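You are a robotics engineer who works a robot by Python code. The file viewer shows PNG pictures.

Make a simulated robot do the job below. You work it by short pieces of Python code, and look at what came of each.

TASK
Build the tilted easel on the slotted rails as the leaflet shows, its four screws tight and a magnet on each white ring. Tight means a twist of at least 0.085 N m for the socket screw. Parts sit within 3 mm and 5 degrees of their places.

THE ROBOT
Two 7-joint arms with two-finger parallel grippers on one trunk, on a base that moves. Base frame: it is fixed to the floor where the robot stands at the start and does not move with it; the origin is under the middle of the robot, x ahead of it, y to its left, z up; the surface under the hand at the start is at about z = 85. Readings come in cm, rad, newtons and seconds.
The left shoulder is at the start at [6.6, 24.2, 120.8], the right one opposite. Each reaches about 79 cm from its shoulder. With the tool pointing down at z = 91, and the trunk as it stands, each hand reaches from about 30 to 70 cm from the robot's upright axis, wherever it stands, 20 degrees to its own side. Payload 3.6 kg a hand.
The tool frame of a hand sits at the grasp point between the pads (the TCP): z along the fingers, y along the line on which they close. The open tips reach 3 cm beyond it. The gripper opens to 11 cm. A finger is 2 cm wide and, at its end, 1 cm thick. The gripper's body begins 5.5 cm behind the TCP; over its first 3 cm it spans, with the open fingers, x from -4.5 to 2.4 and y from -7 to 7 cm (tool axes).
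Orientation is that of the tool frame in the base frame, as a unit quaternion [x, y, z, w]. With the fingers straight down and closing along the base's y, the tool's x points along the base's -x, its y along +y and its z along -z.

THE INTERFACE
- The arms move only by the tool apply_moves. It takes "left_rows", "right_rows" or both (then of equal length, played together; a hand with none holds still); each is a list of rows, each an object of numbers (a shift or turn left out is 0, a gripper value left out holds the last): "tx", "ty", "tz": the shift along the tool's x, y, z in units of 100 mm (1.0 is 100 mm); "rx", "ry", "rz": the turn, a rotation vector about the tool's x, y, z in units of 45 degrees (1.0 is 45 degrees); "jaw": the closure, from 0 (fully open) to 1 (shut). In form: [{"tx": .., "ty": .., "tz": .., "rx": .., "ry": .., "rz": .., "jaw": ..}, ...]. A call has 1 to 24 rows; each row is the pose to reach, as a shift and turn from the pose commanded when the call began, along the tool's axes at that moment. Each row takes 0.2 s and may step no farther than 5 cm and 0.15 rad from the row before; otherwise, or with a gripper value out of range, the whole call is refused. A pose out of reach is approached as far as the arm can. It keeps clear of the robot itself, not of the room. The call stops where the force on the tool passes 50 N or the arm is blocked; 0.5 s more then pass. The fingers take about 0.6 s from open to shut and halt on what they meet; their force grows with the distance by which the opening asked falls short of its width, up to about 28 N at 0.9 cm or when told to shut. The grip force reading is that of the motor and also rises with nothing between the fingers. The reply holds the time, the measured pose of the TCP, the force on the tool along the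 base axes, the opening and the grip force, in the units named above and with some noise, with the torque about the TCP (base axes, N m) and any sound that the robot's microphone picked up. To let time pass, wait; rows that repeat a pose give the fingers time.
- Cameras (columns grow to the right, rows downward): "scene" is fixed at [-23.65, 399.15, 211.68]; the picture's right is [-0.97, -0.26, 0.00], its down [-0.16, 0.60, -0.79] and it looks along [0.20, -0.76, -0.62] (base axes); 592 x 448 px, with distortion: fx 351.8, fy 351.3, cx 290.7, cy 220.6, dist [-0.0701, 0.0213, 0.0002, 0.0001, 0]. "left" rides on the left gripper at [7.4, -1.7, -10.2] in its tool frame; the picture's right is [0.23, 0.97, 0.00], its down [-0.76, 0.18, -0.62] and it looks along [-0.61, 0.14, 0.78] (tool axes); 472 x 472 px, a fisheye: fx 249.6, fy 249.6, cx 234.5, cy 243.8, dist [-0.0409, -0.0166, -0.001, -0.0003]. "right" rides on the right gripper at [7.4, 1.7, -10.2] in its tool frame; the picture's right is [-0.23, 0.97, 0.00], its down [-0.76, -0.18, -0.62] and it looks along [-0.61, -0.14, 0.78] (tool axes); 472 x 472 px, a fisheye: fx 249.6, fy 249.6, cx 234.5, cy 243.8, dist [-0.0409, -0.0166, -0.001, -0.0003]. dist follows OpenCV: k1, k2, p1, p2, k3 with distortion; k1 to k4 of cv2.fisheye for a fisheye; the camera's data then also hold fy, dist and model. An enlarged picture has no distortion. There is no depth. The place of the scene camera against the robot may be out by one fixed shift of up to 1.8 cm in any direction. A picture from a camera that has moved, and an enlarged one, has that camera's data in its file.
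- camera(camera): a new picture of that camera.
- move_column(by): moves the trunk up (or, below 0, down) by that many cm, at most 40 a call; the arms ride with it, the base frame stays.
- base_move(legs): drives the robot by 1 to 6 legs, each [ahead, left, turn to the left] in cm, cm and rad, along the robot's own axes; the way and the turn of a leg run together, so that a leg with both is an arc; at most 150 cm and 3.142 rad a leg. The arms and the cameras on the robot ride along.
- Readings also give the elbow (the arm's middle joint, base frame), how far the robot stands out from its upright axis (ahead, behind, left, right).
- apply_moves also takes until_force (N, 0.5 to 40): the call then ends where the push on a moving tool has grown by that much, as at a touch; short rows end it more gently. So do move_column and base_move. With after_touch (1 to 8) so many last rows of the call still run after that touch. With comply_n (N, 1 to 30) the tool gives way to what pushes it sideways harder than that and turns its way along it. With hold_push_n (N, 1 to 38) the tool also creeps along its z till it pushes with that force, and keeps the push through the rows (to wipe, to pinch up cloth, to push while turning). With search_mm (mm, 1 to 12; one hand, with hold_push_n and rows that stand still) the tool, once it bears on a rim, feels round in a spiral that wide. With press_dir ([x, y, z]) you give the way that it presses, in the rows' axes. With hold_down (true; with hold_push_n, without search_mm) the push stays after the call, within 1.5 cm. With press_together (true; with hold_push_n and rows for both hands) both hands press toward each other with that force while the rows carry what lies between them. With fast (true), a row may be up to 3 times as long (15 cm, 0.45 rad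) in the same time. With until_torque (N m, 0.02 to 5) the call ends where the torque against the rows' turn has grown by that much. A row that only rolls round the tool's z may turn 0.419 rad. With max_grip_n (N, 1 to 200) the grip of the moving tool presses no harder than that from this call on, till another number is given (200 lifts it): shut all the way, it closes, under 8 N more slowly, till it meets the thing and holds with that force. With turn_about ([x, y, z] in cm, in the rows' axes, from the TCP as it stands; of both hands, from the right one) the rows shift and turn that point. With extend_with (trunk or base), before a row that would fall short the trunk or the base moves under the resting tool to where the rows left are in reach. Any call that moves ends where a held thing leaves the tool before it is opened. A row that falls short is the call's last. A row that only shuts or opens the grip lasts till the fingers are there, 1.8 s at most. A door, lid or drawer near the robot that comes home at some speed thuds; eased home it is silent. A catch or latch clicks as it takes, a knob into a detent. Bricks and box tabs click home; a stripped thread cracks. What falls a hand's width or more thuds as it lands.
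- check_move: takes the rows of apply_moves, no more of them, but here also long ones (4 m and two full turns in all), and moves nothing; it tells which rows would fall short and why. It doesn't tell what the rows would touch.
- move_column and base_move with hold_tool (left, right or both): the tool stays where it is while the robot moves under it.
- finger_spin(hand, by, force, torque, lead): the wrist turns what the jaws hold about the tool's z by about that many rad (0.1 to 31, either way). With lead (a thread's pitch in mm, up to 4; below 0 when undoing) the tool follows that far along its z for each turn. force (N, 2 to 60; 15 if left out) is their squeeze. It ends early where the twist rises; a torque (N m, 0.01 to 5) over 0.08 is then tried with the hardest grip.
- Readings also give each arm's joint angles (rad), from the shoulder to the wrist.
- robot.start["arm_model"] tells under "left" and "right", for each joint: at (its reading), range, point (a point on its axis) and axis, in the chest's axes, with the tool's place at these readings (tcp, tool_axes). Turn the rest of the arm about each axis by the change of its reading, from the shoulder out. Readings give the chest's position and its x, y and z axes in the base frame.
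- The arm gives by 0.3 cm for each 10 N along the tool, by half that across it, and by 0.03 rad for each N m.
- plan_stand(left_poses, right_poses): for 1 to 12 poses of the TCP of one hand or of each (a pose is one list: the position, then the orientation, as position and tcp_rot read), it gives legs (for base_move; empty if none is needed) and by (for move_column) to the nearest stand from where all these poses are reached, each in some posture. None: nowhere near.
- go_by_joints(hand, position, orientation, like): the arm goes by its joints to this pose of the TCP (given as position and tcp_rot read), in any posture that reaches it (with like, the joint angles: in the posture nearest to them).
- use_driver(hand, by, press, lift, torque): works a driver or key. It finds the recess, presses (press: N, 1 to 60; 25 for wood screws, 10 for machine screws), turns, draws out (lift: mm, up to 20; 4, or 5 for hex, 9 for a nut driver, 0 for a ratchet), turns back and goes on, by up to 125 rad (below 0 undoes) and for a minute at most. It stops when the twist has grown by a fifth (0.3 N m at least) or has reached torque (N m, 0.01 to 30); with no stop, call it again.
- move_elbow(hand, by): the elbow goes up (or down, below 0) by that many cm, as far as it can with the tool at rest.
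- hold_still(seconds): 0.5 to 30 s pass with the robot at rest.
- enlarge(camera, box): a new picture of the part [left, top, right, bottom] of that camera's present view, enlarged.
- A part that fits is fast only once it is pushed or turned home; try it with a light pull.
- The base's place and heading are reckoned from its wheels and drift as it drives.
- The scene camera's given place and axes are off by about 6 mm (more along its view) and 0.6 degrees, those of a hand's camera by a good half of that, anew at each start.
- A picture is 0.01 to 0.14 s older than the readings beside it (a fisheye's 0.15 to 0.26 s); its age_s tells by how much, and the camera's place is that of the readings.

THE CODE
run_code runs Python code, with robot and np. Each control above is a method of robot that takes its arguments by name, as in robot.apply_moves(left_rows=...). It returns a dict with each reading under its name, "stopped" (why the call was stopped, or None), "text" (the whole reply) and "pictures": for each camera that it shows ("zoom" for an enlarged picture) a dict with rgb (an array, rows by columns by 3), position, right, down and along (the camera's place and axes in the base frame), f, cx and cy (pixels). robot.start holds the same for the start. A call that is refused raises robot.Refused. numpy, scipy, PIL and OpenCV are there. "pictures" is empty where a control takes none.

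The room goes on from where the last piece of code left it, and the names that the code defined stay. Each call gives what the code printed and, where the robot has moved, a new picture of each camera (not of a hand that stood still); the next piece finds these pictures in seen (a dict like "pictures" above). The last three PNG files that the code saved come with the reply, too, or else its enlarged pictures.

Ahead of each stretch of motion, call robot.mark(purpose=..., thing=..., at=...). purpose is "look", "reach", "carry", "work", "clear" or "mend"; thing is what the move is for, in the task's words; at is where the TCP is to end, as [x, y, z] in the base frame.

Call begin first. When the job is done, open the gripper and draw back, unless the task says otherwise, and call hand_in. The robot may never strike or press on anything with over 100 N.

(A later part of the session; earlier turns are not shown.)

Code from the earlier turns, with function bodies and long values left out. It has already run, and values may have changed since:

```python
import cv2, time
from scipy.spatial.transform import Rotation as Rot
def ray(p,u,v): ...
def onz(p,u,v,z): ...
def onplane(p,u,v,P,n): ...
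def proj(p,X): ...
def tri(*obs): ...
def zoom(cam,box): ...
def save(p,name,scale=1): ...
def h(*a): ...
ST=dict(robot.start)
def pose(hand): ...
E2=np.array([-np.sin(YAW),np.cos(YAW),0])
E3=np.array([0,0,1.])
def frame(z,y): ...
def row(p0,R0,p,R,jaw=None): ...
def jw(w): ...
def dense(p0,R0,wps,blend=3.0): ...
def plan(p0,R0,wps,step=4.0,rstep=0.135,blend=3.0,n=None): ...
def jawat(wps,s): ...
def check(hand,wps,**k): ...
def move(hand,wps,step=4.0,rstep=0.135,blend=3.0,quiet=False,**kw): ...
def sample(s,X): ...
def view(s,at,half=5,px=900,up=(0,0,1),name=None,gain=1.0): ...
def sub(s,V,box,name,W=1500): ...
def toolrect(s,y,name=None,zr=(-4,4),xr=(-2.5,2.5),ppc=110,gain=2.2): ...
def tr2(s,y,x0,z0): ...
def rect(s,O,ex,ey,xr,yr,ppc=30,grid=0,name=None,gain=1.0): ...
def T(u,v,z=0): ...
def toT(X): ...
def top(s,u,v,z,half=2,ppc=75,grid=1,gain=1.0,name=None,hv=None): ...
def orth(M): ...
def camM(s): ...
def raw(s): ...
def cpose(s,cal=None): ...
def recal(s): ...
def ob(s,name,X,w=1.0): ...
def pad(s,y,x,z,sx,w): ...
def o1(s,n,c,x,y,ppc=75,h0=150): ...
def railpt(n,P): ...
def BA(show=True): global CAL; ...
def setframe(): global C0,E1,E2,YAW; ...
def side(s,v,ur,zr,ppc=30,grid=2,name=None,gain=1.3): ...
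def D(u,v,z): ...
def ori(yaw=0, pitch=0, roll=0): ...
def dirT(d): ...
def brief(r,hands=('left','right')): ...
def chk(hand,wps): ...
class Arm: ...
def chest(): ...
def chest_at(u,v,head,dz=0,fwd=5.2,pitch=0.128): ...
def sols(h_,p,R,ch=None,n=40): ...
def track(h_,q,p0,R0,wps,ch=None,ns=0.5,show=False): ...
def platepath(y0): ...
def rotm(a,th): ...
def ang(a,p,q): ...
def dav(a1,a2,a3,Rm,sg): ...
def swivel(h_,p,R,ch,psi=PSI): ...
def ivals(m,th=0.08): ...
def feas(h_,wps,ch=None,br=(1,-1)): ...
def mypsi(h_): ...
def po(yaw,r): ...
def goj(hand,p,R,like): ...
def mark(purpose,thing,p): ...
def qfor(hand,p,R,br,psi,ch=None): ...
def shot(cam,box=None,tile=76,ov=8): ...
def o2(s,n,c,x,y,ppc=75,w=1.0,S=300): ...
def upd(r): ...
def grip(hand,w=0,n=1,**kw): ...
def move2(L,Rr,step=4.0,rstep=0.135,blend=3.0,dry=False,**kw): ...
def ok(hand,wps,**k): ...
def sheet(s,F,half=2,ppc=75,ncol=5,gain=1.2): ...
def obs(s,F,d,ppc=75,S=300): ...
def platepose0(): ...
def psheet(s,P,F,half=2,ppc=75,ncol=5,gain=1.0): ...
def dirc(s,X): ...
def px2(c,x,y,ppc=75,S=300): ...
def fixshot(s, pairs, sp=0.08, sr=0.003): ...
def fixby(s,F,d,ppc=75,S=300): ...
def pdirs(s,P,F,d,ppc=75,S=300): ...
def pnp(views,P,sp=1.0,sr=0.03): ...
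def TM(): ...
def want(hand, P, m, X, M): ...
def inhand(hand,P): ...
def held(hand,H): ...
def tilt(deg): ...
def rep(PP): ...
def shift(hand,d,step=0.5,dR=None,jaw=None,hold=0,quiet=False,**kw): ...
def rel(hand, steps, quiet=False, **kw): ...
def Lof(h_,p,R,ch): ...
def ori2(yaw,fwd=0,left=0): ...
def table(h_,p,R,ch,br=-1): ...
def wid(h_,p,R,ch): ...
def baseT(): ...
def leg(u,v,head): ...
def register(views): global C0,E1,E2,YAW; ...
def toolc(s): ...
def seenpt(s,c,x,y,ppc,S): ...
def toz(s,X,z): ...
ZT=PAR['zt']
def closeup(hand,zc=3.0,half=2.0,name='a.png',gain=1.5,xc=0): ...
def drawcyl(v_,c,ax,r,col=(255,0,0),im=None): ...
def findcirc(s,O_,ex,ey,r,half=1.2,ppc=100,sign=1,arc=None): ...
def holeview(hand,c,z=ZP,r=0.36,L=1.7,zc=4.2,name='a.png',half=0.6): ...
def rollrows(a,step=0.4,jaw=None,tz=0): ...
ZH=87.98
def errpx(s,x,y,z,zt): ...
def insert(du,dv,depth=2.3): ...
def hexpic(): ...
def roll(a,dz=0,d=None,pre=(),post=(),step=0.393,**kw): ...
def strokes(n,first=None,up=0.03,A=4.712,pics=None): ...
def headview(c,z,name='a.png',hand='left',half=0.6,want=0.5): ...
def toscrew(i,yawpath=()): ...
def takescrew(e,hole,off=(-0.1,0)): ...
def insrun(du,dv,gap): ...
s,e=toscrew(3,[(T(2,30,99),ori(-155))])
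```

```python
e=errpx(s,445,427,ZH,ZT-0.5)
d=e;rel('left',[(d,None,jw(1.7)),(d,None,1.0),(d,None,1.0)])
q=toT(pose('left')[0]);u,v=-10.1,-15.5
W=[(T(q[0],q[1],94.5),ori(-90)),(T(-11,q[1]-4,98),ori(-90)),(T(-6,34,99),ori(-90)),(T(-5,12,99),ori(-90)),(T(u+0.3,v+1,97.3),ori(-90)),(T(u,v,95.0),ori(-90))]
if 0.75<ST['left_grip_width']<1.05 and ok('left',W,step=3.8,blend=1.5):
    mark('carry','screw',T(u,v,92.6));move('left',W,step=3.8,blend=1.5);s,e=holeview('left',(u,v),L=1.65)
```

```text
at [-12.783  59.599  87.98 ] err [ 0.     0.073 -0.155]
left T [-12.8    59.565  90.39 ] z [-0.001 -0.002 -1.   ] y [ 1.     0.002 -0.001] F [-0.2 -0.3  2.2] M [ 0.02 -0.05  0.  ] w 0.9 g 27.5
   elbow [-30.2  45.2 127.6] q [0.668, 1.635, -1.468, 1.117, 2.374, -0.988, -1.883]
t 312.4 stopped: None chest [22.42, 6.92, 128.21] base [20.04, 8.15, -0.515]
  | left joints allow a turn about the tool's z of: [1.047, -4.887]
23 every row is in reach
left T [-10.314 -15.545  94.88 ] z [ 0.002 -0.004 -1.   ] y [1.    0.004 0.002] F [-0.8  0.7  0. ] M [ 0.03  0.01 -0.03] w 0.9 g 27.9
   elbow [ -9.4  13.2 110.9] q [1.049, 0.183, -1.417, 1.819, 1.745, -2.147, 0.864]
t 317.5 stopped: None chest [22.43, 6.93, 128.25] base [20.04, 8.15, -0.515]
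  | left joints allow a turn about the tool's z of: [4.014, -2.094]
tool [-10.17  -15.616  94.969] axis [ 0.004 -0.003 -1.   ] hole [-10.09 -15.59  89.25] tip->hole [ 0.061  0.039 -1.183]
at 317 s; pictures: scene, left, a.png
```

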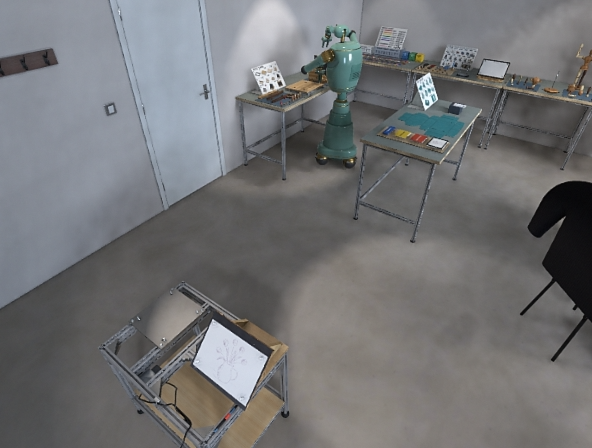

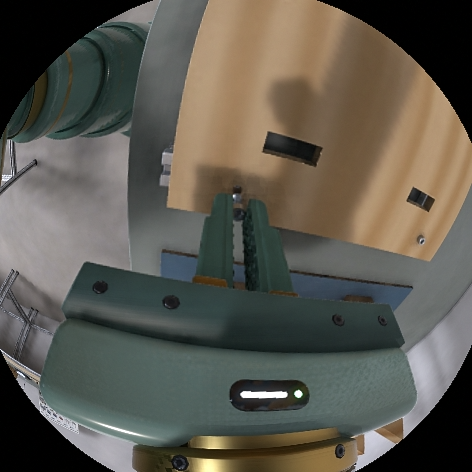

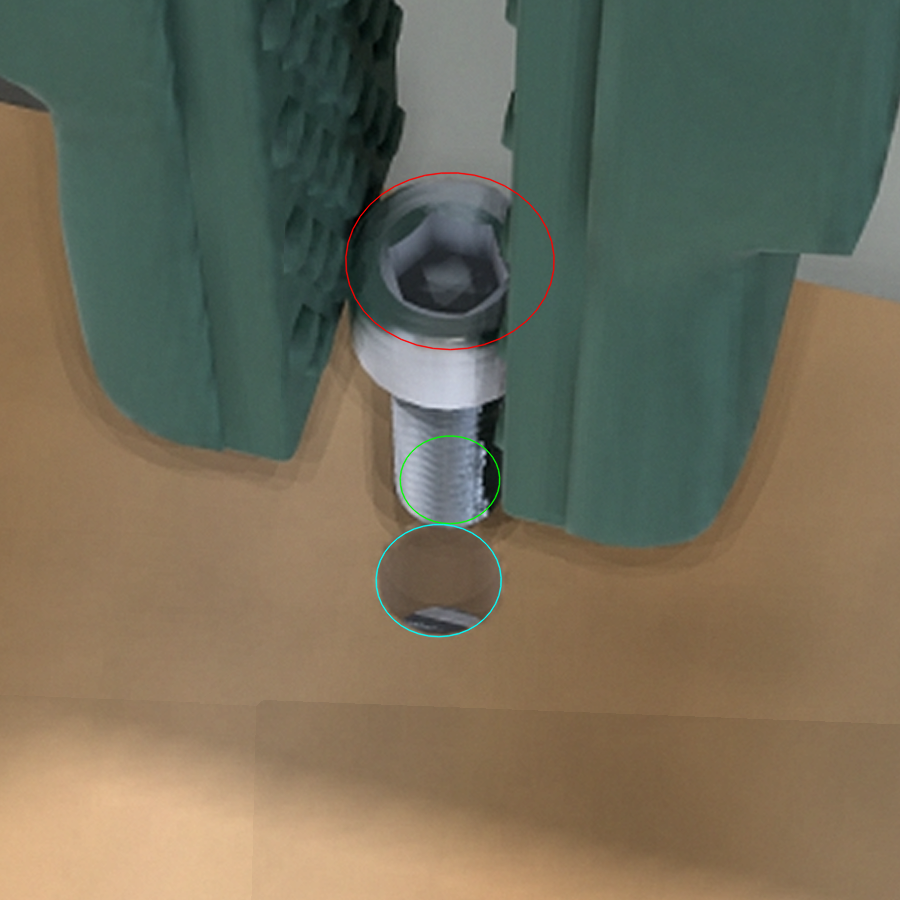

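```python
pics=insrun(0.04,0.03,1.18)
```

```text
left T [-10.186 -15.517  92.57 ] z [ 0.002 -0.004 -1.   ] y [1.    0.001 0.002] F [-0.9 -0.2  1.9] M [-0.01  0.05  0.01] w 0.89 g 28.0
   elbow [-10.3  13.4 109.3] q [0.997, 0.182, -1.419, 1.775, 1.66, -2.103, 0.798]
t 320.3 stopped: stopped in row 12 (left hand): the force on the tool changed by as much as was asked; the commanded pose now lies on the row's line, as far along as the tool got chest [22.4, 6.92, 128.25] base [20.04, 8.15, -0.515]
  | left joints allow a turn about the tool's z of: [3.84, -2.269]
  | stopped in row 12 (left hand): the force on the tool changed by as much as was asked; the commanded pose now lies on the row's line, as far along as the tool got
went 2.3100000000000023
roll 3.18 [-10.17 -15.47  92.52] F [-2.3  1.5  0.6] Mz -0.01 w 0.87 q7 -2.375 t 322.6 None
roll -4.71 [-10.08 -15.52  92.54] F [ 0.7  0.6 -1. ] Mz -0.01 w 0.88 q7 2.327 t 326.3 None
roll 4.71 [-10.13 -15.4   92.44] F [-0.3  3.4  0.2] Mz 0.0 w 0.89 q7 -2.374 t 329.3 None
roll -4.71 [-10.21 -15.68  92.34] F [-0.7 -1.5  0.2] Mz -0.04 w 0.88 q7 2.327 t 333.0 None
roll 4.71 [-10.1  -15.53  92.42] F [-0.8  0.3  0.4] Mz 0.01 w 0.82 q7 -2.372 t 335.8 None
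roll -4.71 [-10.09 -15.54  92.46] F [-0.1 -0.3  0.5] Mz -0.01 w 0.9 q7 2.325 t 339.6 None
roll 4.71 [-10.11 -15.52  92.39] F [-1.7 -0.2  0.9] Mz 0.03 w 0.85 q7 -2.374 t 342.6 None
roll -4.71 [-10.09 -15.54  92.52] F [-0.2 -3.1  0.2] Mz -0.02 w 0.85 q7 2.323 t 346.3 None
roll 4.71 [-10.13 -15.57  92.35] F [-2.9 -0.9  1.9] Mz -0.02 w 0.86 q7 -2.379 t 349.1 None
roll -4.71 [-10.27 -15.5   92.51] F [-0.5 -1.3 -0.3] Mz -0.04 w 0.88 q7 2.321 t 352.9 None
roll 4.71 [-10.26 -15.45  92.48] F [-1.2 -1.2  4. ] Mz 0.07 w 0.76 q7 -2.377 t 355.8 None
at 356 s; pictures: scene, left, a.png
```

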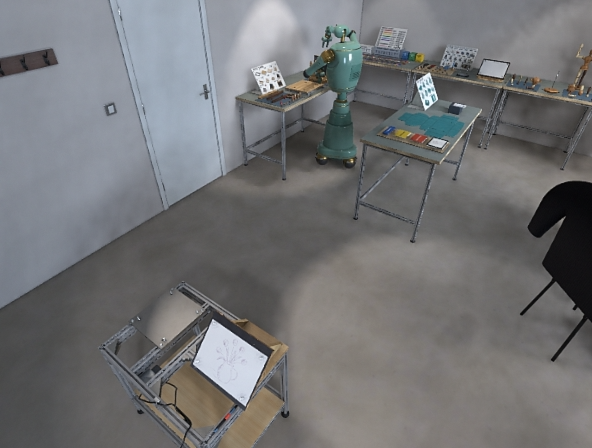

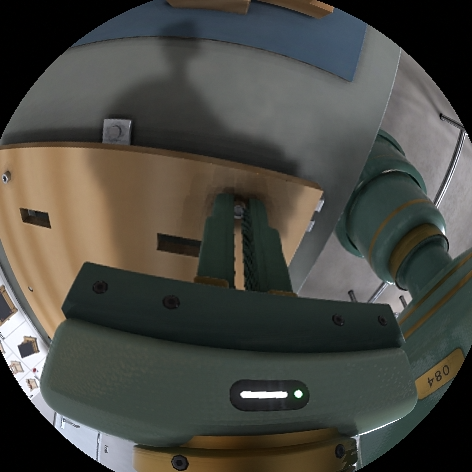

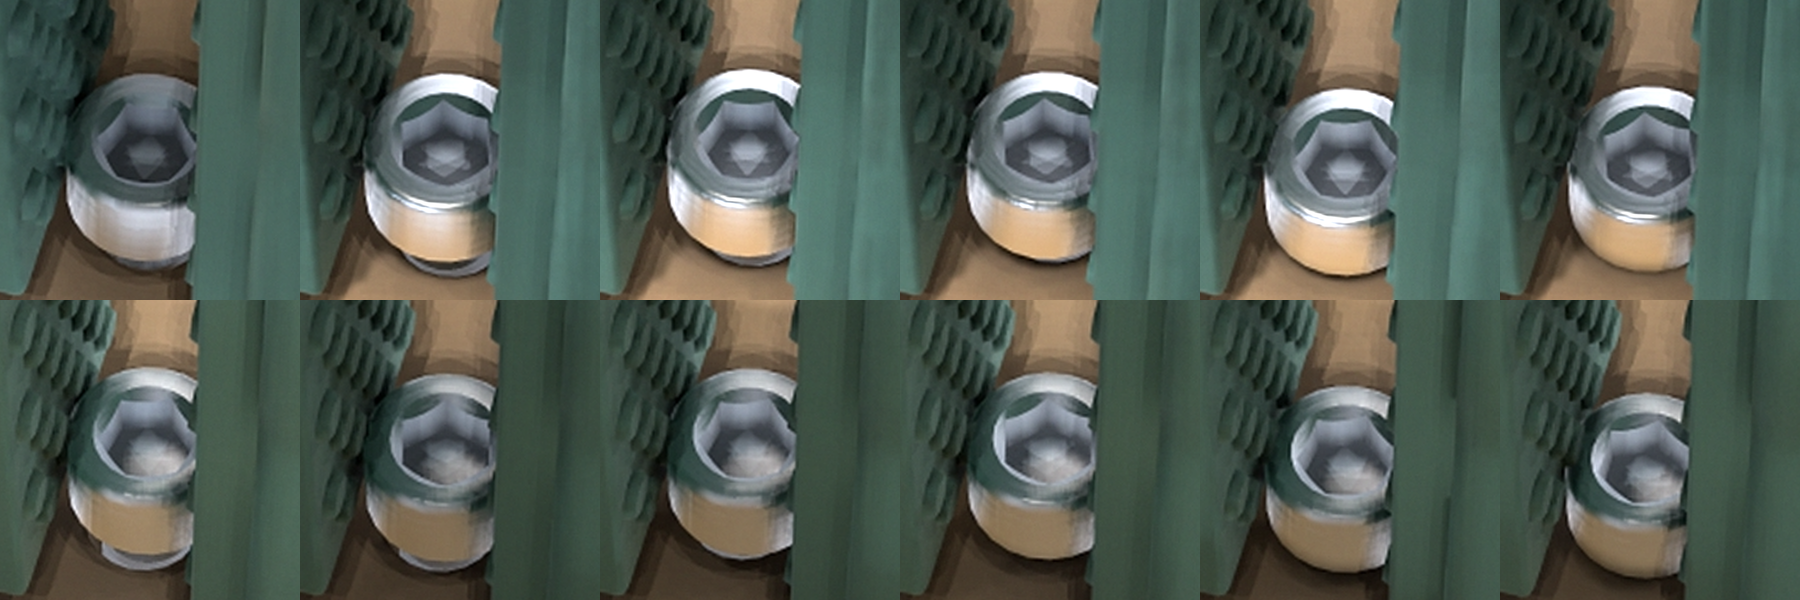

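```python
def keyori(A):
    a=np.radians(A);z=D(np.cos(a)*0.866,np.sin(a)*0.866,-0.5);return frame(z,(0.5*z+E3))
KT=np.array([2.9,-0.866*3.4,ZT-0.7+0.5*3.4])
def keypose(c,A,h=0,KT=KT): R=keyori(A);return T(c[0],c[1],89.85+h)-R.apply(KT),R
print('pick');feas('left',[(T(-6.4,30.7,89.6),ori2(90,30)),(T(-8,30.7,93),ori2(90,30)),(T(-6.4,30.7,89.6),ori2(-90,30))],br=(-1,));table('left',T(-6.4,30.7,89.6),ori2(90,30),chest())
SCR=dict(NL=(-10,15.5),FL=(10,15.5),FR=(10,-15.5),NR=(-10,-15.5))
for n,c in SCR.items():
    print(n)
    for A in range(-150,100,30):
        p,R=keypose(c,A);print(A,'wrist',toT(p-19*R.apply([0,0,1])).round(0),end=' ');feas('left',[(p,R)],br=(-1,))
```

```text
pick
[-6. 31. 90.] L34  -1:[(-30, 105)][ 1.  -1.9  1.7]
[-8. 31. 93.] L31  -1:[(-30, 95)][ 1.1 -2.1  1.7]
[-6. 31. 90.] L34  -1:[(-30, 110)][ 1.  -1.9 -1.5]
0 [-0.07 -0.07  0.79  2.15  0.96 -1.9   1.62] 0.33
20 [-0.26  0.16  0.62  2.15  1.01 -1.72  1.83] 0.37
40 [-0.42  0.41  0.47  2.15  1.01 -1.51  2.02] 0.37
60 [-0.56  0.68  0.36  2.15  0.97 -1.29  2.22] 0.37
80 [-0.69  0.96  0.27  2.15  0.88 -1.07  2.46] 0.37
100 [-0.86  1.25  0.24  2.15  0.72 -0.87  2.77] 0.23
120 [-1.83  1.52  1.01  2.15  0.46 -0.73 -3.09] -0.67
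140 [ 2.38  1.3   2.9   2.15  0.14 -0.68 -2.55] -0.33
160 [ 2.2   1.02  2.88  2.15 -0.13 -0.75 -1.99] -0.31
180 [ 2.06  0.73  2.8   2.15 -0.28 -0.91 -1.5 ] -0.23
NL
-150 wrist [  4.  27. 104.] [-10.  19.  94.] L49  -1:[]
-120 wrist [ -3.  33. 104.] [-12.  19.  94.] L44  -1:[(50, 85)][ 2.7 -2.  -2.7]
-90 wrist [-13.  34. 104.] [-13.  17.  94.] L39  -1:[(20, 85)][ 2.3 -1.9 -2.5]
-60 wrist [-22.  30. 104.] [-13.  16.  94.] L32  -1:[(-5, 95)][ 2.  -2.1 -2.2]
-30 wrist [-27.  22. 104.] [-13.  14.  94.] L27  -1:[(10, 135)][ 1.4 -1.4 -2.3]
0 wrist [-28.  13. 104.] [-12.  13.  94.] L25  -1:[]
30 wrist [-24.   4. 104.] [-10.  12.  94.] L29  -1:[(-35, 50)][-0.8 -1.1 -0.4]
60 wrist [-17.  -2. 104.] [-8. 12. 94.] L35  -1:[(-25, 10), (115, 125)][-0.3 -2.3  0.6]
90 wrist [ -7.  -3. 104.] [-7. 14. 94.] L41  -1:[(-20, -10), (115, 130)][ 2.4 -2.4  2.7]
FL
-150 wrist [ 24.  27. 104.] [10. 19. 94.] L66
-120 wrist [ 17.  33. 104.] [ 8. 19. 94.] L61
-90 wrist [  7.  34. 104.] [ 7. 17. 94.] L53  -1:[(-5, 80), (130, 135)][ 2.2 -2.2 -2.4]
-60 wrist [ -2.  30. 104.] [ 7. 16. 94.] L45  -1:[(-45, 90), (120, 125)][ 1.8 -1.6 -2.2]
-30 wrist [ -7.  22. 104.] [ 7. 14. 94.] L38  -1:[(-25, 125)][ 1.1 -1.2 -1.9]
0 wrist [ -8.  13. 104.] [ 8. 13. 94.] L37  -1:[(-20, 125)][ 0.2 -1.  -1. ]
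30 wrist [ -4.   4. 104.] [10. 12. 94.] L41  -1:[(-20, 130)][-0.1 -1.7  0.1]
60 wrist [  3.  -2. 104.] [12. 12. 94.] L49  -1:[(-20, 135)][ 0.1 -2.3  0.7]
90 wrist [ 13.  -3. 104.] [13. 14. 94.] L57  -1:[(-25, 35), (80, 135)][ 2.  -2.3  1.8]
FR
-150 wrist [ 24.  -4. 104.] [ 10. -12.  94.] L67
-120 wrist [ 17.   2. 104.] [  8. -12.  94.] L59  -1:[(-55, 75)][ 1.9 -2.1 -2.6]
-90 wrist [  7.   3. 104.] [  7. -14.  94.] L50  -1:[(-25, 95), (120, 135)][ 1.8 -1.3 -2.3]
-60 wrist [ -2.  -1. 104.] [  7. -15.  94.] L44  -1:[(-20, 130)][ 0.9 -0.7 -1.4]
-30 wrist [ -7.  -9. 104.] [  7. -17.  94.] L44  -1:[(-15, 135)][ 0.2 -1.2  0.2]
0 wrist [ -8. -18. 104.] [  8. -18.  94.] L49  -1:[(-5, 135)][ 0.5 -1.8  0.7]
30 wrist [ -4. -27. 104.] [ 10. -19.  94.] L57  -1:[(45, 95)][ 0.7 -2.1  1.1]
60 wrist [  3. -33. 104.] [ 12. -19.  94.] L66
90 wrist [ 13. -34. 104.] [ 13. -17.  94.] L72
NR
-150 wrist [  4.  -4. 104.] [-10. -12.  94.] L50  -1:[(20, 85)][ 2.4 -2.3 -2.3]
-120 wrist [ -3.   2. 104.] [-12. -12.  94.] L42  -1:[(-10, 95), (130, 130)][ 2.  -1.8 -2.3]
-90 wrist [-13.   3. 104.] [-13. -14.  94.] L35  -1:[(-20, 125)][ 1.4 -1.7 -2.1]
-60 wrist [-22.  -1. 104.] [-13. -15.  94.] L32  -1:[(-35, 120)][ 0.7 -1.2 -2. ]
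-30 wrist [-27.  -9. 104.] [-13. -17.  94.] L34  -1:[(-45, 120)][-0.4 -1.  -0.8]
0 wrist [-28. -18. 104.] [-12. -18.  94.] L41  -1:[(-30, 60), (95, 105)][ 0.2 -2.4  0.8]
30 wrist [-24. -27. 104.] [-10. -19.  94.] L49  -1:[(10, 15)][ 0.2 -2.7  1.1]
60 wrist [-17. -33. 104.] [ -8. -19.  94.] L56  -1:[]
90 wrist [ -7. -34. 104.] [ -7. -17.  94.] L61
at 356 s; pictures: none, as the robot has not moved
```

```python
q=toT(pose('left')[0]);R0_=pose('left')[1];print(dirT(R0_.apply([0,1,0])))
mark('clear','screw',T(q[0],q[1],97));grip('left',2.0)
L13=shot('left',[0,140,290,310])
save(sheet(L13,[('NR',-10.15,-15.5,89.85),('FR',9.85,-15.5,89.85)],0.8,250,2,1.3),'b.png')
W=[(T(q[0],q[1],96),R0_),(T(-5,-2,100),ori(-110)),(T(-5,12,101),ori(-40)),(T(-7,24,101),ori2(40,15)),(T(-9.5,30.7,95.2),ori2(90,30))]
feas('left',W,br=(-1,))
if ok('left',W,blend=1.5,rstep=0.145):
    mark('reach','hex key',T(-6.4,30.7,89.6));move('left',W,blend=1.5,rstep=0.145)
    L14=shot('left',[130,80,340,270]);L14['tcp']=toolc(L14);top(L14,-4.5,32,87.7,6,90,1,1.4,'a.png',hv=8)
```

```text
[-0.999  0.037  0.001]
left T [-10.142 -15.576  92.38 ] z [-0.003 -0.    -1.   ] y [-0.999  0.035  0.003] F [-0.5  0.1 -0.5] M [ 0.02  0.01 -0.02] w 1.97 g 0.0
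   elbow [-11.8  13.1 107.3] q [0.902, 0.164, -1.321, 1.77, 1.649, -2.222, -2.377]
t 357.1 stopped: None chest [22.3, 6.78, 128.12] base [20.04, 8.15, -0.515]
  | left joints allow a turn about the tool's z of: [0.524, -5.411]
[-10. -15.  96.] L41  -1:[(40, 150)][ 1.8 -1.9 -2.3]
[ -5.  -2. 100.] L36  -1:[(55, 135)][ 2.  -2.3  0.4]
[ -5.  12. 101.] L32  -1:[(55, 115)][ 2.1 -2.5  1.4]
[ -7.  24. 101.] L27  -1:[(35, 90)][ 1.9 -2.7  2.3]
[-10.  31.  95.] L29  -1:[(-30, 85), (150, 150)][ 1.2 -2.4  1.7]
24 left hand would fall short: row 13, 14, 15, 16, 17, 18, 19, 20, 21, 22, 23, 24 (row 13: joint 6, 7 at its end (1 is at the shoulder); short by 0.6 cm and 2.182 rad; another posture of the arm reaches the last pose; with extend_with the robot looks for a place from which the rows are in reach)
at 357 s; pictures: scene, left, b.png
```

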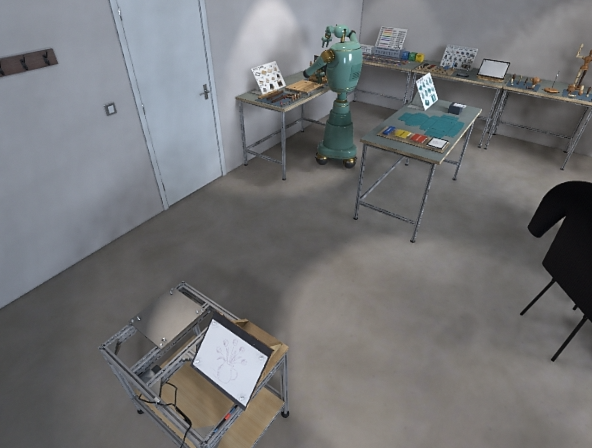

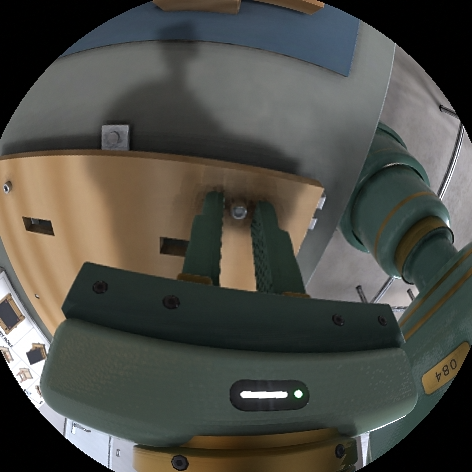

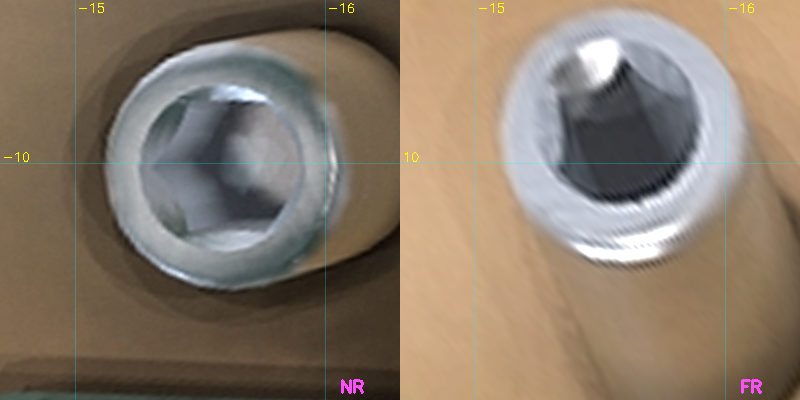

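```python
for W in([(T(q[0],q[1],95.5),R0_),(T(-2,-5,98),ori(-150)),(T(4,10,98),ori(-80)),(T(4,24,98),ori2(-10,10)),(T(-2,31,98),ori2(50,25)),(T(-9.5,30.7,95.2),ori2(90,30))],
         [(T(q[0],q[1],95.5),R0_),(T(-2,-5,98),ori2(-160,10)),(T(3,10,98),ori2(-90,25)),(T(2,24,98),ori2(-10,30)),(T(-4,30,97),ori2(50,30)),(T(-9.5,30.7,95.2),ori2(90,30))]):
    good=ok('left',W,blend=1.5,rstep=0.145)
    if good: break
if good:
    mark('reach','hex key',T(-6.4,30.7,89.6));move('left',W,blend=1.5,rstep=0.145)
    L14=shot('left',[130,80,340,270]);L14['tcp']=toolc(L14);top(L14,-4.5,32,87.7,6,90,1,1.4,'a.png',hv=8)
```

```text
24 left hand would fall short: row 12, 13, 14, 15, 16, 17, 18, 19, 20, 21, 22, 23, 24 (row 12: joint 6, 7 at its end (1 is at the shoulder); short by 1.8 cm and 2.705 rad; another posture of the arm reaches the last pose; with extend_with the robot looks for a place from which the rows are in reach)
24 left hand would fall short: row 13, 14, 15, 16, 17, 18, 19, 20, 21, 22, 23, 24 (row 13: joint 6, 7 at its end (1 is at the shoulder); short by 0.7 cm and 2.653 rad; another posture of the arm reaches the last pose; with extend_with the robot looks for a place from which the rows are in reach)
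at 357 s; pictures: scene
```

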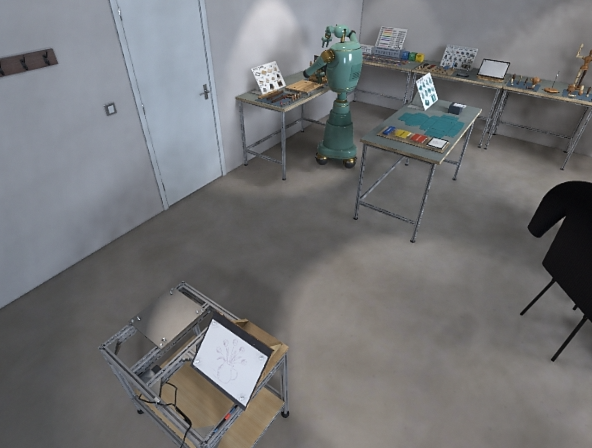

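```python
def mkrows(p0,R0,pl,wps=None):
    rows=[];prev=np.zeros(3)
    for p,R,s_ in pl:
        d=row(p0,R0,p,R,jawat(wps,s_) if wps else None);rv=np.array([d['rx'],d['ry'],d['rz']]);n=np.linalg.norm(rv)
        if n>1e-6:
            c=[rv/n*(n+8*k) for k in(-2,-1,0,1)];rv=min(c,key=lambda x:np.linalg.norm(x-prev))
        prev=rv;d['rx'],d['ry'],d['rz']=map(float,rv);rows.append(d)
    return rows
def check(hand,wps,**k):
    p0,R0=pose(hand);pl=plan(p0,R0,wps,**k);rows=mkrows(p0,R0,pl);n=len(rows)
    if n>24: rows=[rows[int(round(i))] for i in np.linspace(0,n-1,24)]
    r=robot.check_move(**{hand+'_rows':rows});print(n,r['text']);return r
def move(hand,wps,step=4.0,rstep=0.135,blend=3.0,quiet=False,**kw):
    p0,R0=pose(hand);pl=plan(p0,R0,wps,step,rstep,blend)
    nc=int(np.ceil(len(pl)/24));sz=int(np.ceil(len(pl)/nc))
    for c in range(0,len(pl),sz):
        ch=pl[c:c+sz]
        r=upd(robot.apply_moves(**{hand+'_rows':mkrows(p0,R0,ch,wps)},**kw))
        if r['stopped'] or np.linalg.norm(pose(hand)[0]-ch[-1][0])>2.5: print('OFF PATH');break
        p0,R0=ch[-1][0],ch[-1][1]
    if not quiet: brief(r,(hand,))
    return r
W=[(T(q[0],q[1],95.5),R0_),(T(-4,-5,98.5),ori(-150)),(T(0,10,98.5),ori2(-80,8)),(T(-1,23,98.5),ori2(-10,18)),(T(-6,29.5,97.5),ori2(50,27)),(T(-9.5,30.7,95.2),ori2(90,30))]
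if ok('left',W,blend=1.5,rstep=0.145):
    mark('reach','hex key',T(-6.4,30.7,89.6));move('left',W,blend=1.5,rstep=0.145)
    L14=shot('left',[130,80,340,270]);L14['tcp']=toolc(L14);top(L14,-4.5,32,87.7,6,90,1,1.4,'a.png',hv=8)
```

```text
46 every row is in reach
left T [-9.636 30.8   95.03 ] z [ 0.501  0.002 -0.865] y [-0.865 -0.001 -0.501] F [ 0.6 -0.1 -0.6] M [ 0.01  0.   -0.02] w 1.97 g 0.0
   elbow [-36.7  45.5 129. ] q [1.208, 1.843, -1.923, 2.358, 0.628, -0.789, 3.021]
t 367.3 stopped: None chest [22.35, 6.81, 127.89] base [20.04, 8.15, -0.515]
  | left joints allow a turn about the tool's z of: [6.283, -0.524]
at 367 s; pictures: scene, left, a.png
```

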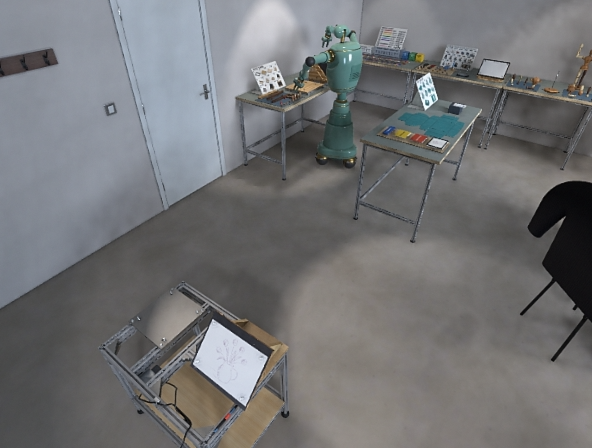

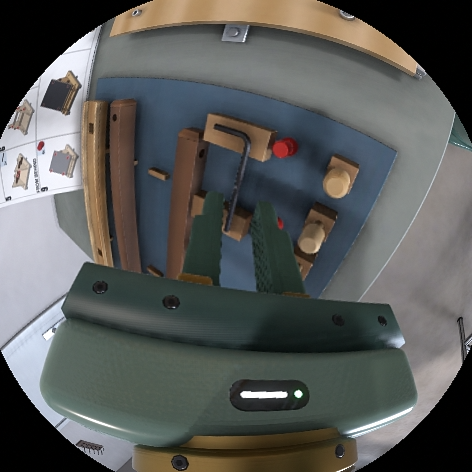

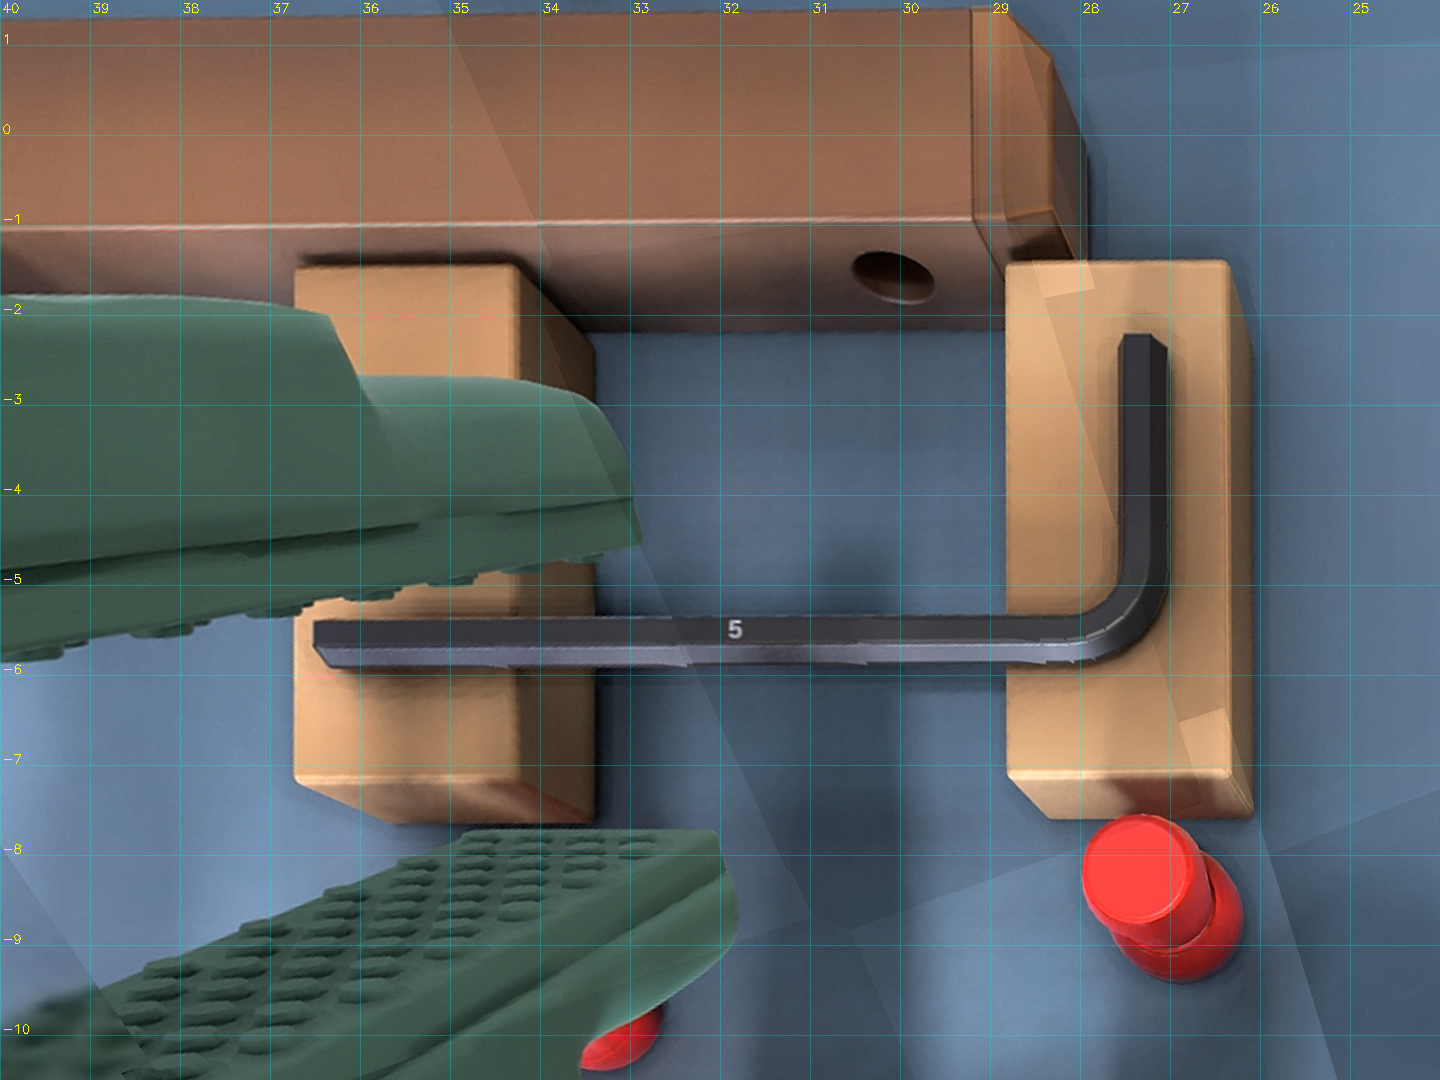

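```python
tp,tR=L14['tcp'];Rt=ori2(90,30);tgt=T(-5.55,30.6,87.55)-Rt.apply([0,0,ZT-0.7]);d=tgt-tp;dR=(Rt*tR.inv()).as_rotvec();print(toT(tp),dirT(d),np.degrees(dR))
zz=Rt.apply([0,0,1]);lat=d-zz*(d@zz);al=d@zz
st=[(lat*a+zz*al*b,dR*a) for a,b in((0.5,0.12),(1,0.35),(1,0.6),(1,0.8),(1,0.93),(1,1))]
p0,R0=pose('left');print(robot.check_move(left_rows=[row(p0,R0,p0+s_[0],Rot.from_rotvec(s_[1])*R0) for s_ in st])['text'])
r=rel('left',st,until_force=6)
s=closeup('left',2.6,3.2,None,xc=1.5);p,R=s['tcp'];im=s['v']['rgb'].copy()
cv2.polylines(im,[proj(s['v'],[p+R.apply(x) for x in([-3,0,ZT-0.7],[3.2,0,ZT-0.7],[3.2,-0.866*3.35,ZT-0.7+0.5*3.35])]).astype(np.int32)],False,(255,0,0),1,cv2.LINE_AA);save(im,'a.png')
```

```text
[-9.548 30.751 95.122] [ 2.93  -0.151 -5.722] [-0.015  0.037 -0.05 ]
left hand would fall short: row 5, 6 (row 5: joint 3, 7 at its end (1 is at the shoulder); short by 1.0 cm and 0.0 rad; another posture of the arm reaches the last pose; with extend_with the robot looks for a place from which the rows are in reach)
left T [-7.605 30.746 91.59 ] z [ 0.501  0.001 -0.865] y [-0.865  0.002 -0.501] F [0.2 1.1 2.3] M [ 0.03  0.   -0.02] w 1.94 g 0.1
   elbow [-34.9  45.4 125.3] q [1.595, 1.765, -2.311, 2.253, 0.609, -0.801, 3.005]
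t 369.8 stopped: stopped in row 4 (left hand): the force on the tool changed by as much as was asked; the commanded pose now lies on the row's line, as far along as the tool got chest [22.39, 6.66, 127.31] base [20.04, 8.15, -0.515]
  | left joints allow a turn about the tool's z of: [6.283, -0.175]
  | stopped in row 4 (left hand): the force on the tool changed by as much as was asked; the commanded pose now lies on the row's line, as far along as the tool got
at 370 s; pictures: scene, left, a.png
```

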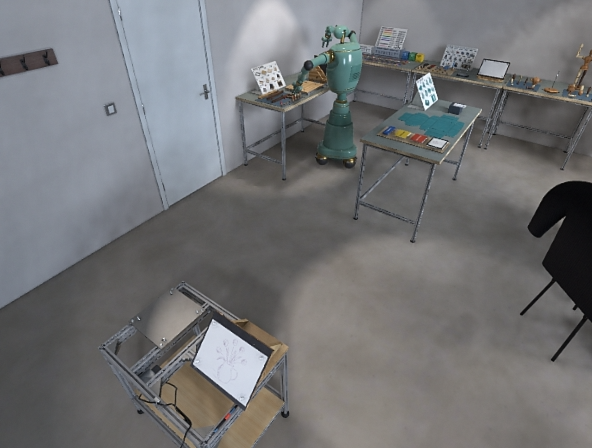

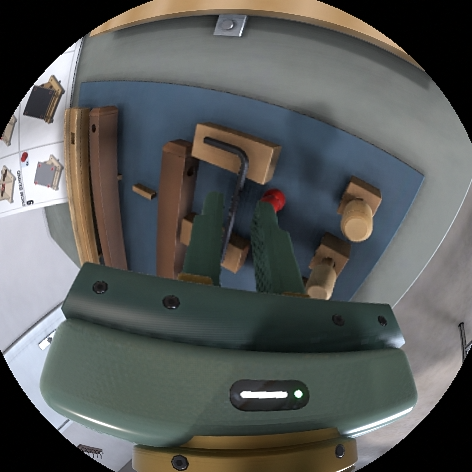

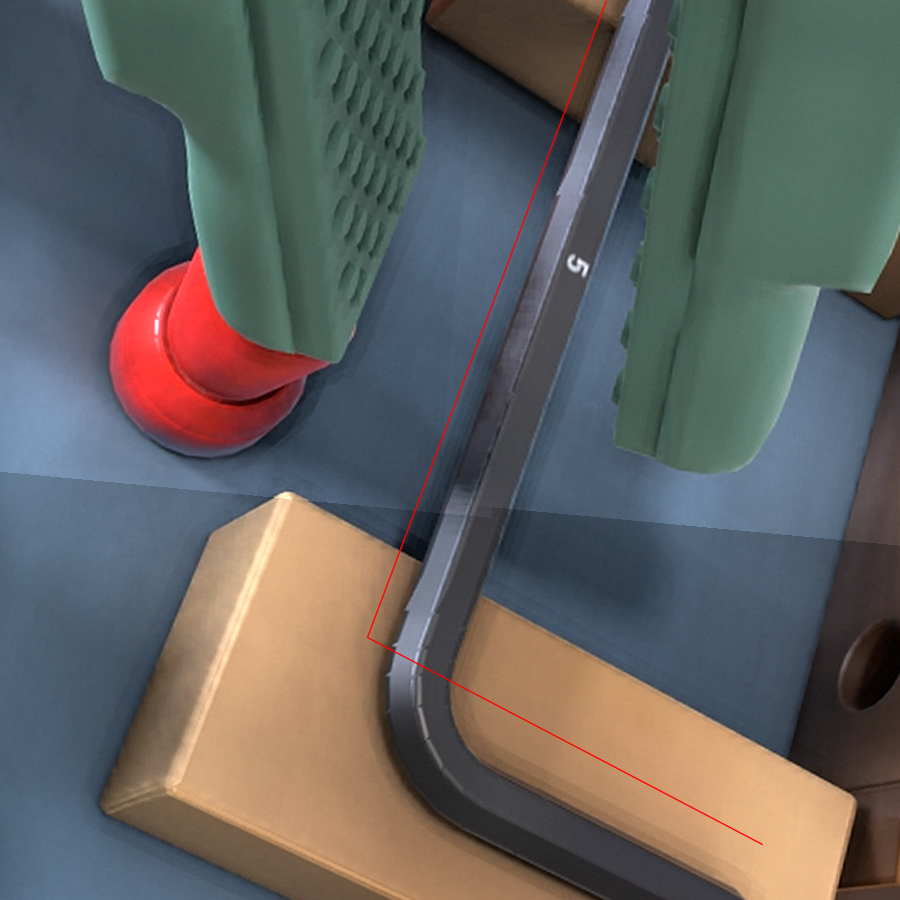

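```python
L15=shot('left',[150,80,400,300]);L15['tcp']=toolc(L15);top(L15,-7,32,85.6,8,65,1,1.4,'a.png',hv=9)
top(L14,-7,32,85.6,8,65,1,1.4,'b.png',hv=9)
SC3=shot('scene',[270,75,310,105],tile=40);view(SC3,T(-7,27,88),17,1100,name='c.png',gain=1.3);print(toT(L15['position']),toT(L15['tcp'][0]))
```

```text
[-11.114  22.955 101.606] [-7.591 30.672 91.46 ]
at 370 s; pictures: a.png, b.png, c.png
```

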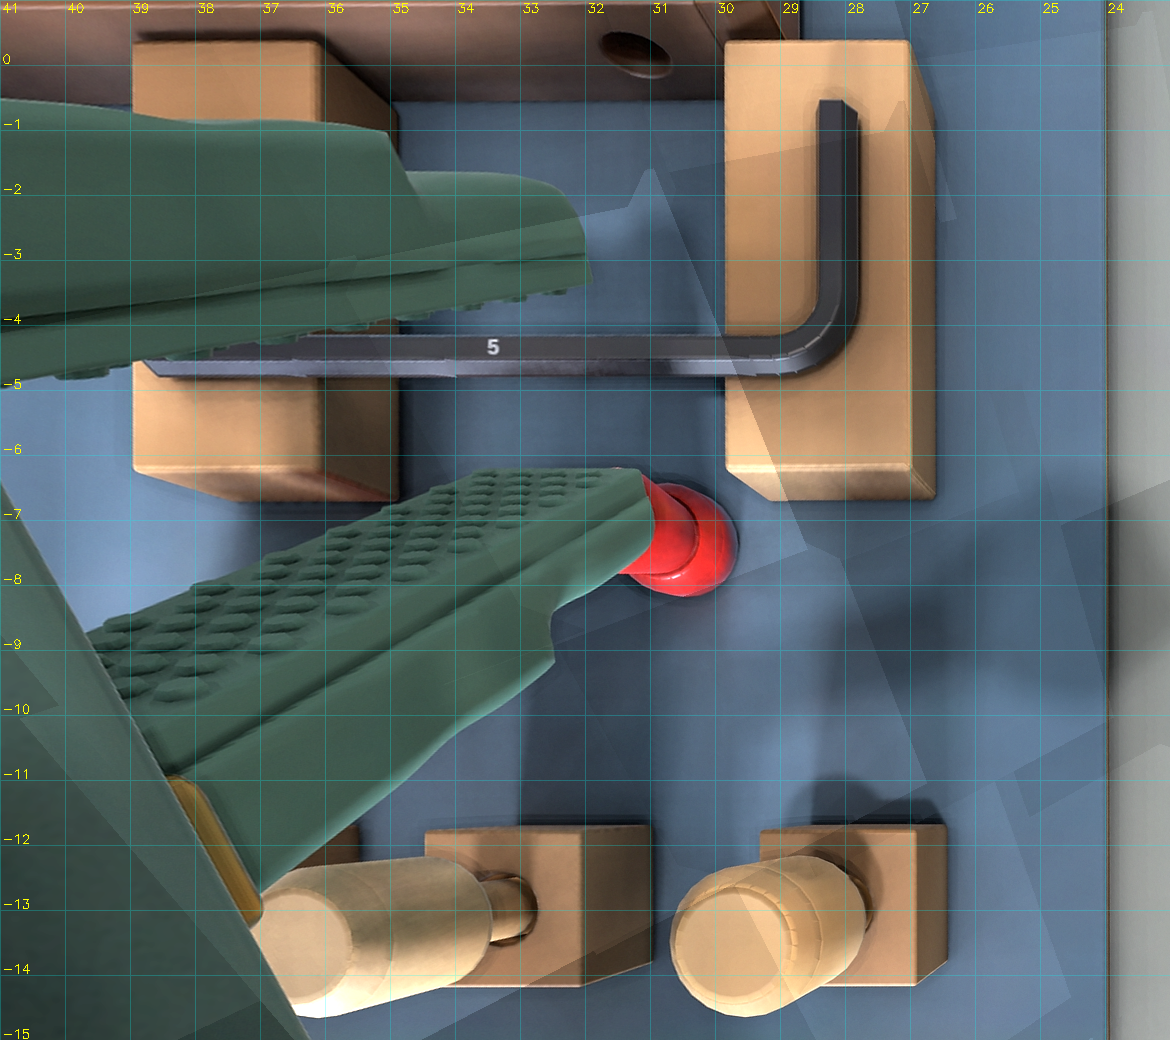

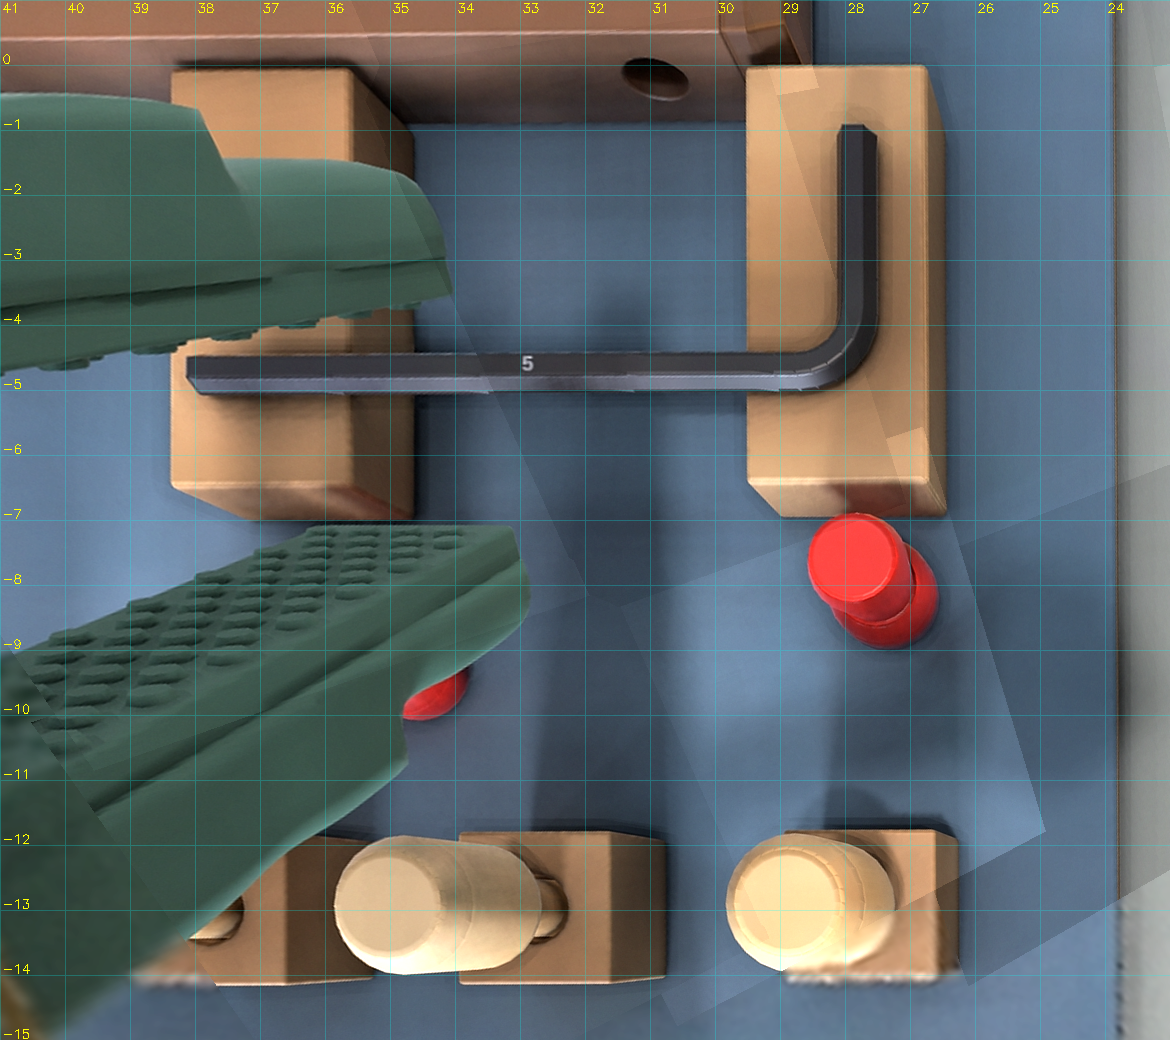

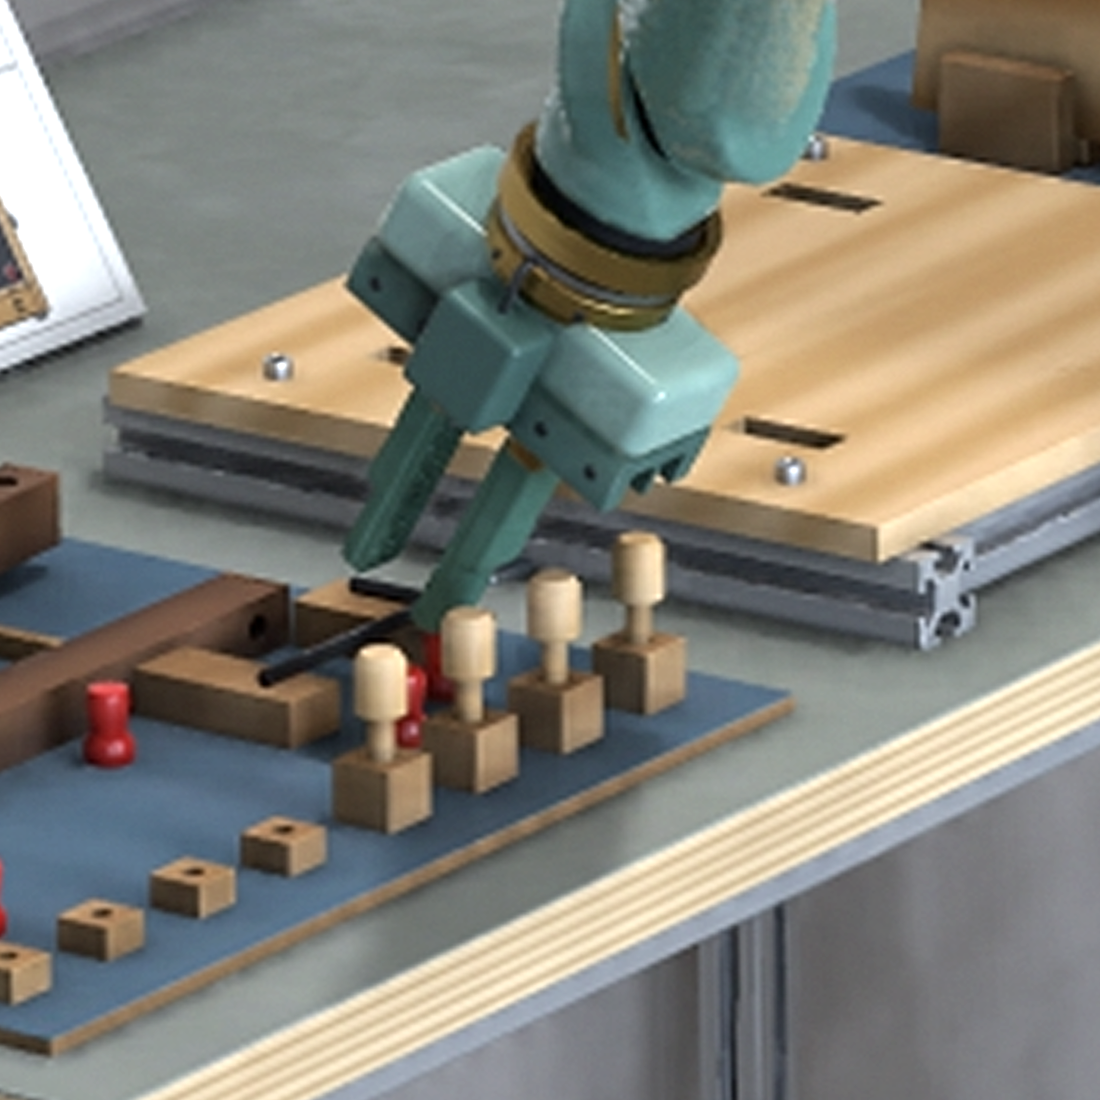

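```python
zz=pose('left')[1].apply([0,0,1]);mark('mend','hex key',pose('left')[0]-2.5*zz+2.1*E2)
r=rel('left',[(-0.5*zz,),(-1.3*zz,),(-2.0*zz,)])
b=robot.camera(camera='left')['pictures']['left'];save(b,'b.png',2)
r=upd(robot.move_elbow(hand='left',by=-14));brief(r,('left',))
L16=shot('left',[150,80,400,300]);L16['tcp']=toolc(L16);top(L16,-7,32,85.6,8,65,1,1.4,'a.png',hv=9);print(toT(L16['position']),toT(L16['tcp'][0]))
```

```text
left T [-8.686 30.69  93.16 ] z [ 0.501  0.001 -0.865] y [-0.865  0.002 -0.501] F [-0.3  0.6  0.4] M [-0.01  0.03 -0.03] w 1.99 g 0.0
   elbow [-37.   45.4 126. ] q [1.567, 1.84, -2.241, 2.314, 0.677, -0.831, 2.93]
t 371.1 stopped: None chest [22.41, 6.69, 127.31] base [20.04, 8.15, -0.515]
  | left joints allow a turn about the tool's z of: [6.283, -0.349]
left T [-8.711 30.702 93.11 ] z [ 0.501  0.001 -0.865] y [-0.865  0.002 -0.501] F [-0.7  0.1  0.5] M [-0.03 -0.01 -0.05] w 1.99 g 0.0
   elbow [-41.8  43.8 120.2] q [2.054, 2.032, -2.564, 2.313, 0.866, -0.997, 2.646]
t 372.4 stopped: None chest [22.39, 6.86, 127.35] base [20.04, 8.15, -0.515]
  | left hand out of reach, approached as far as the arm can: row 1
[-12.114  23.057 103.256] [-8.618 30.781 93.105]
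at 372 s; pictures: scene, left, b.png, a.png
```

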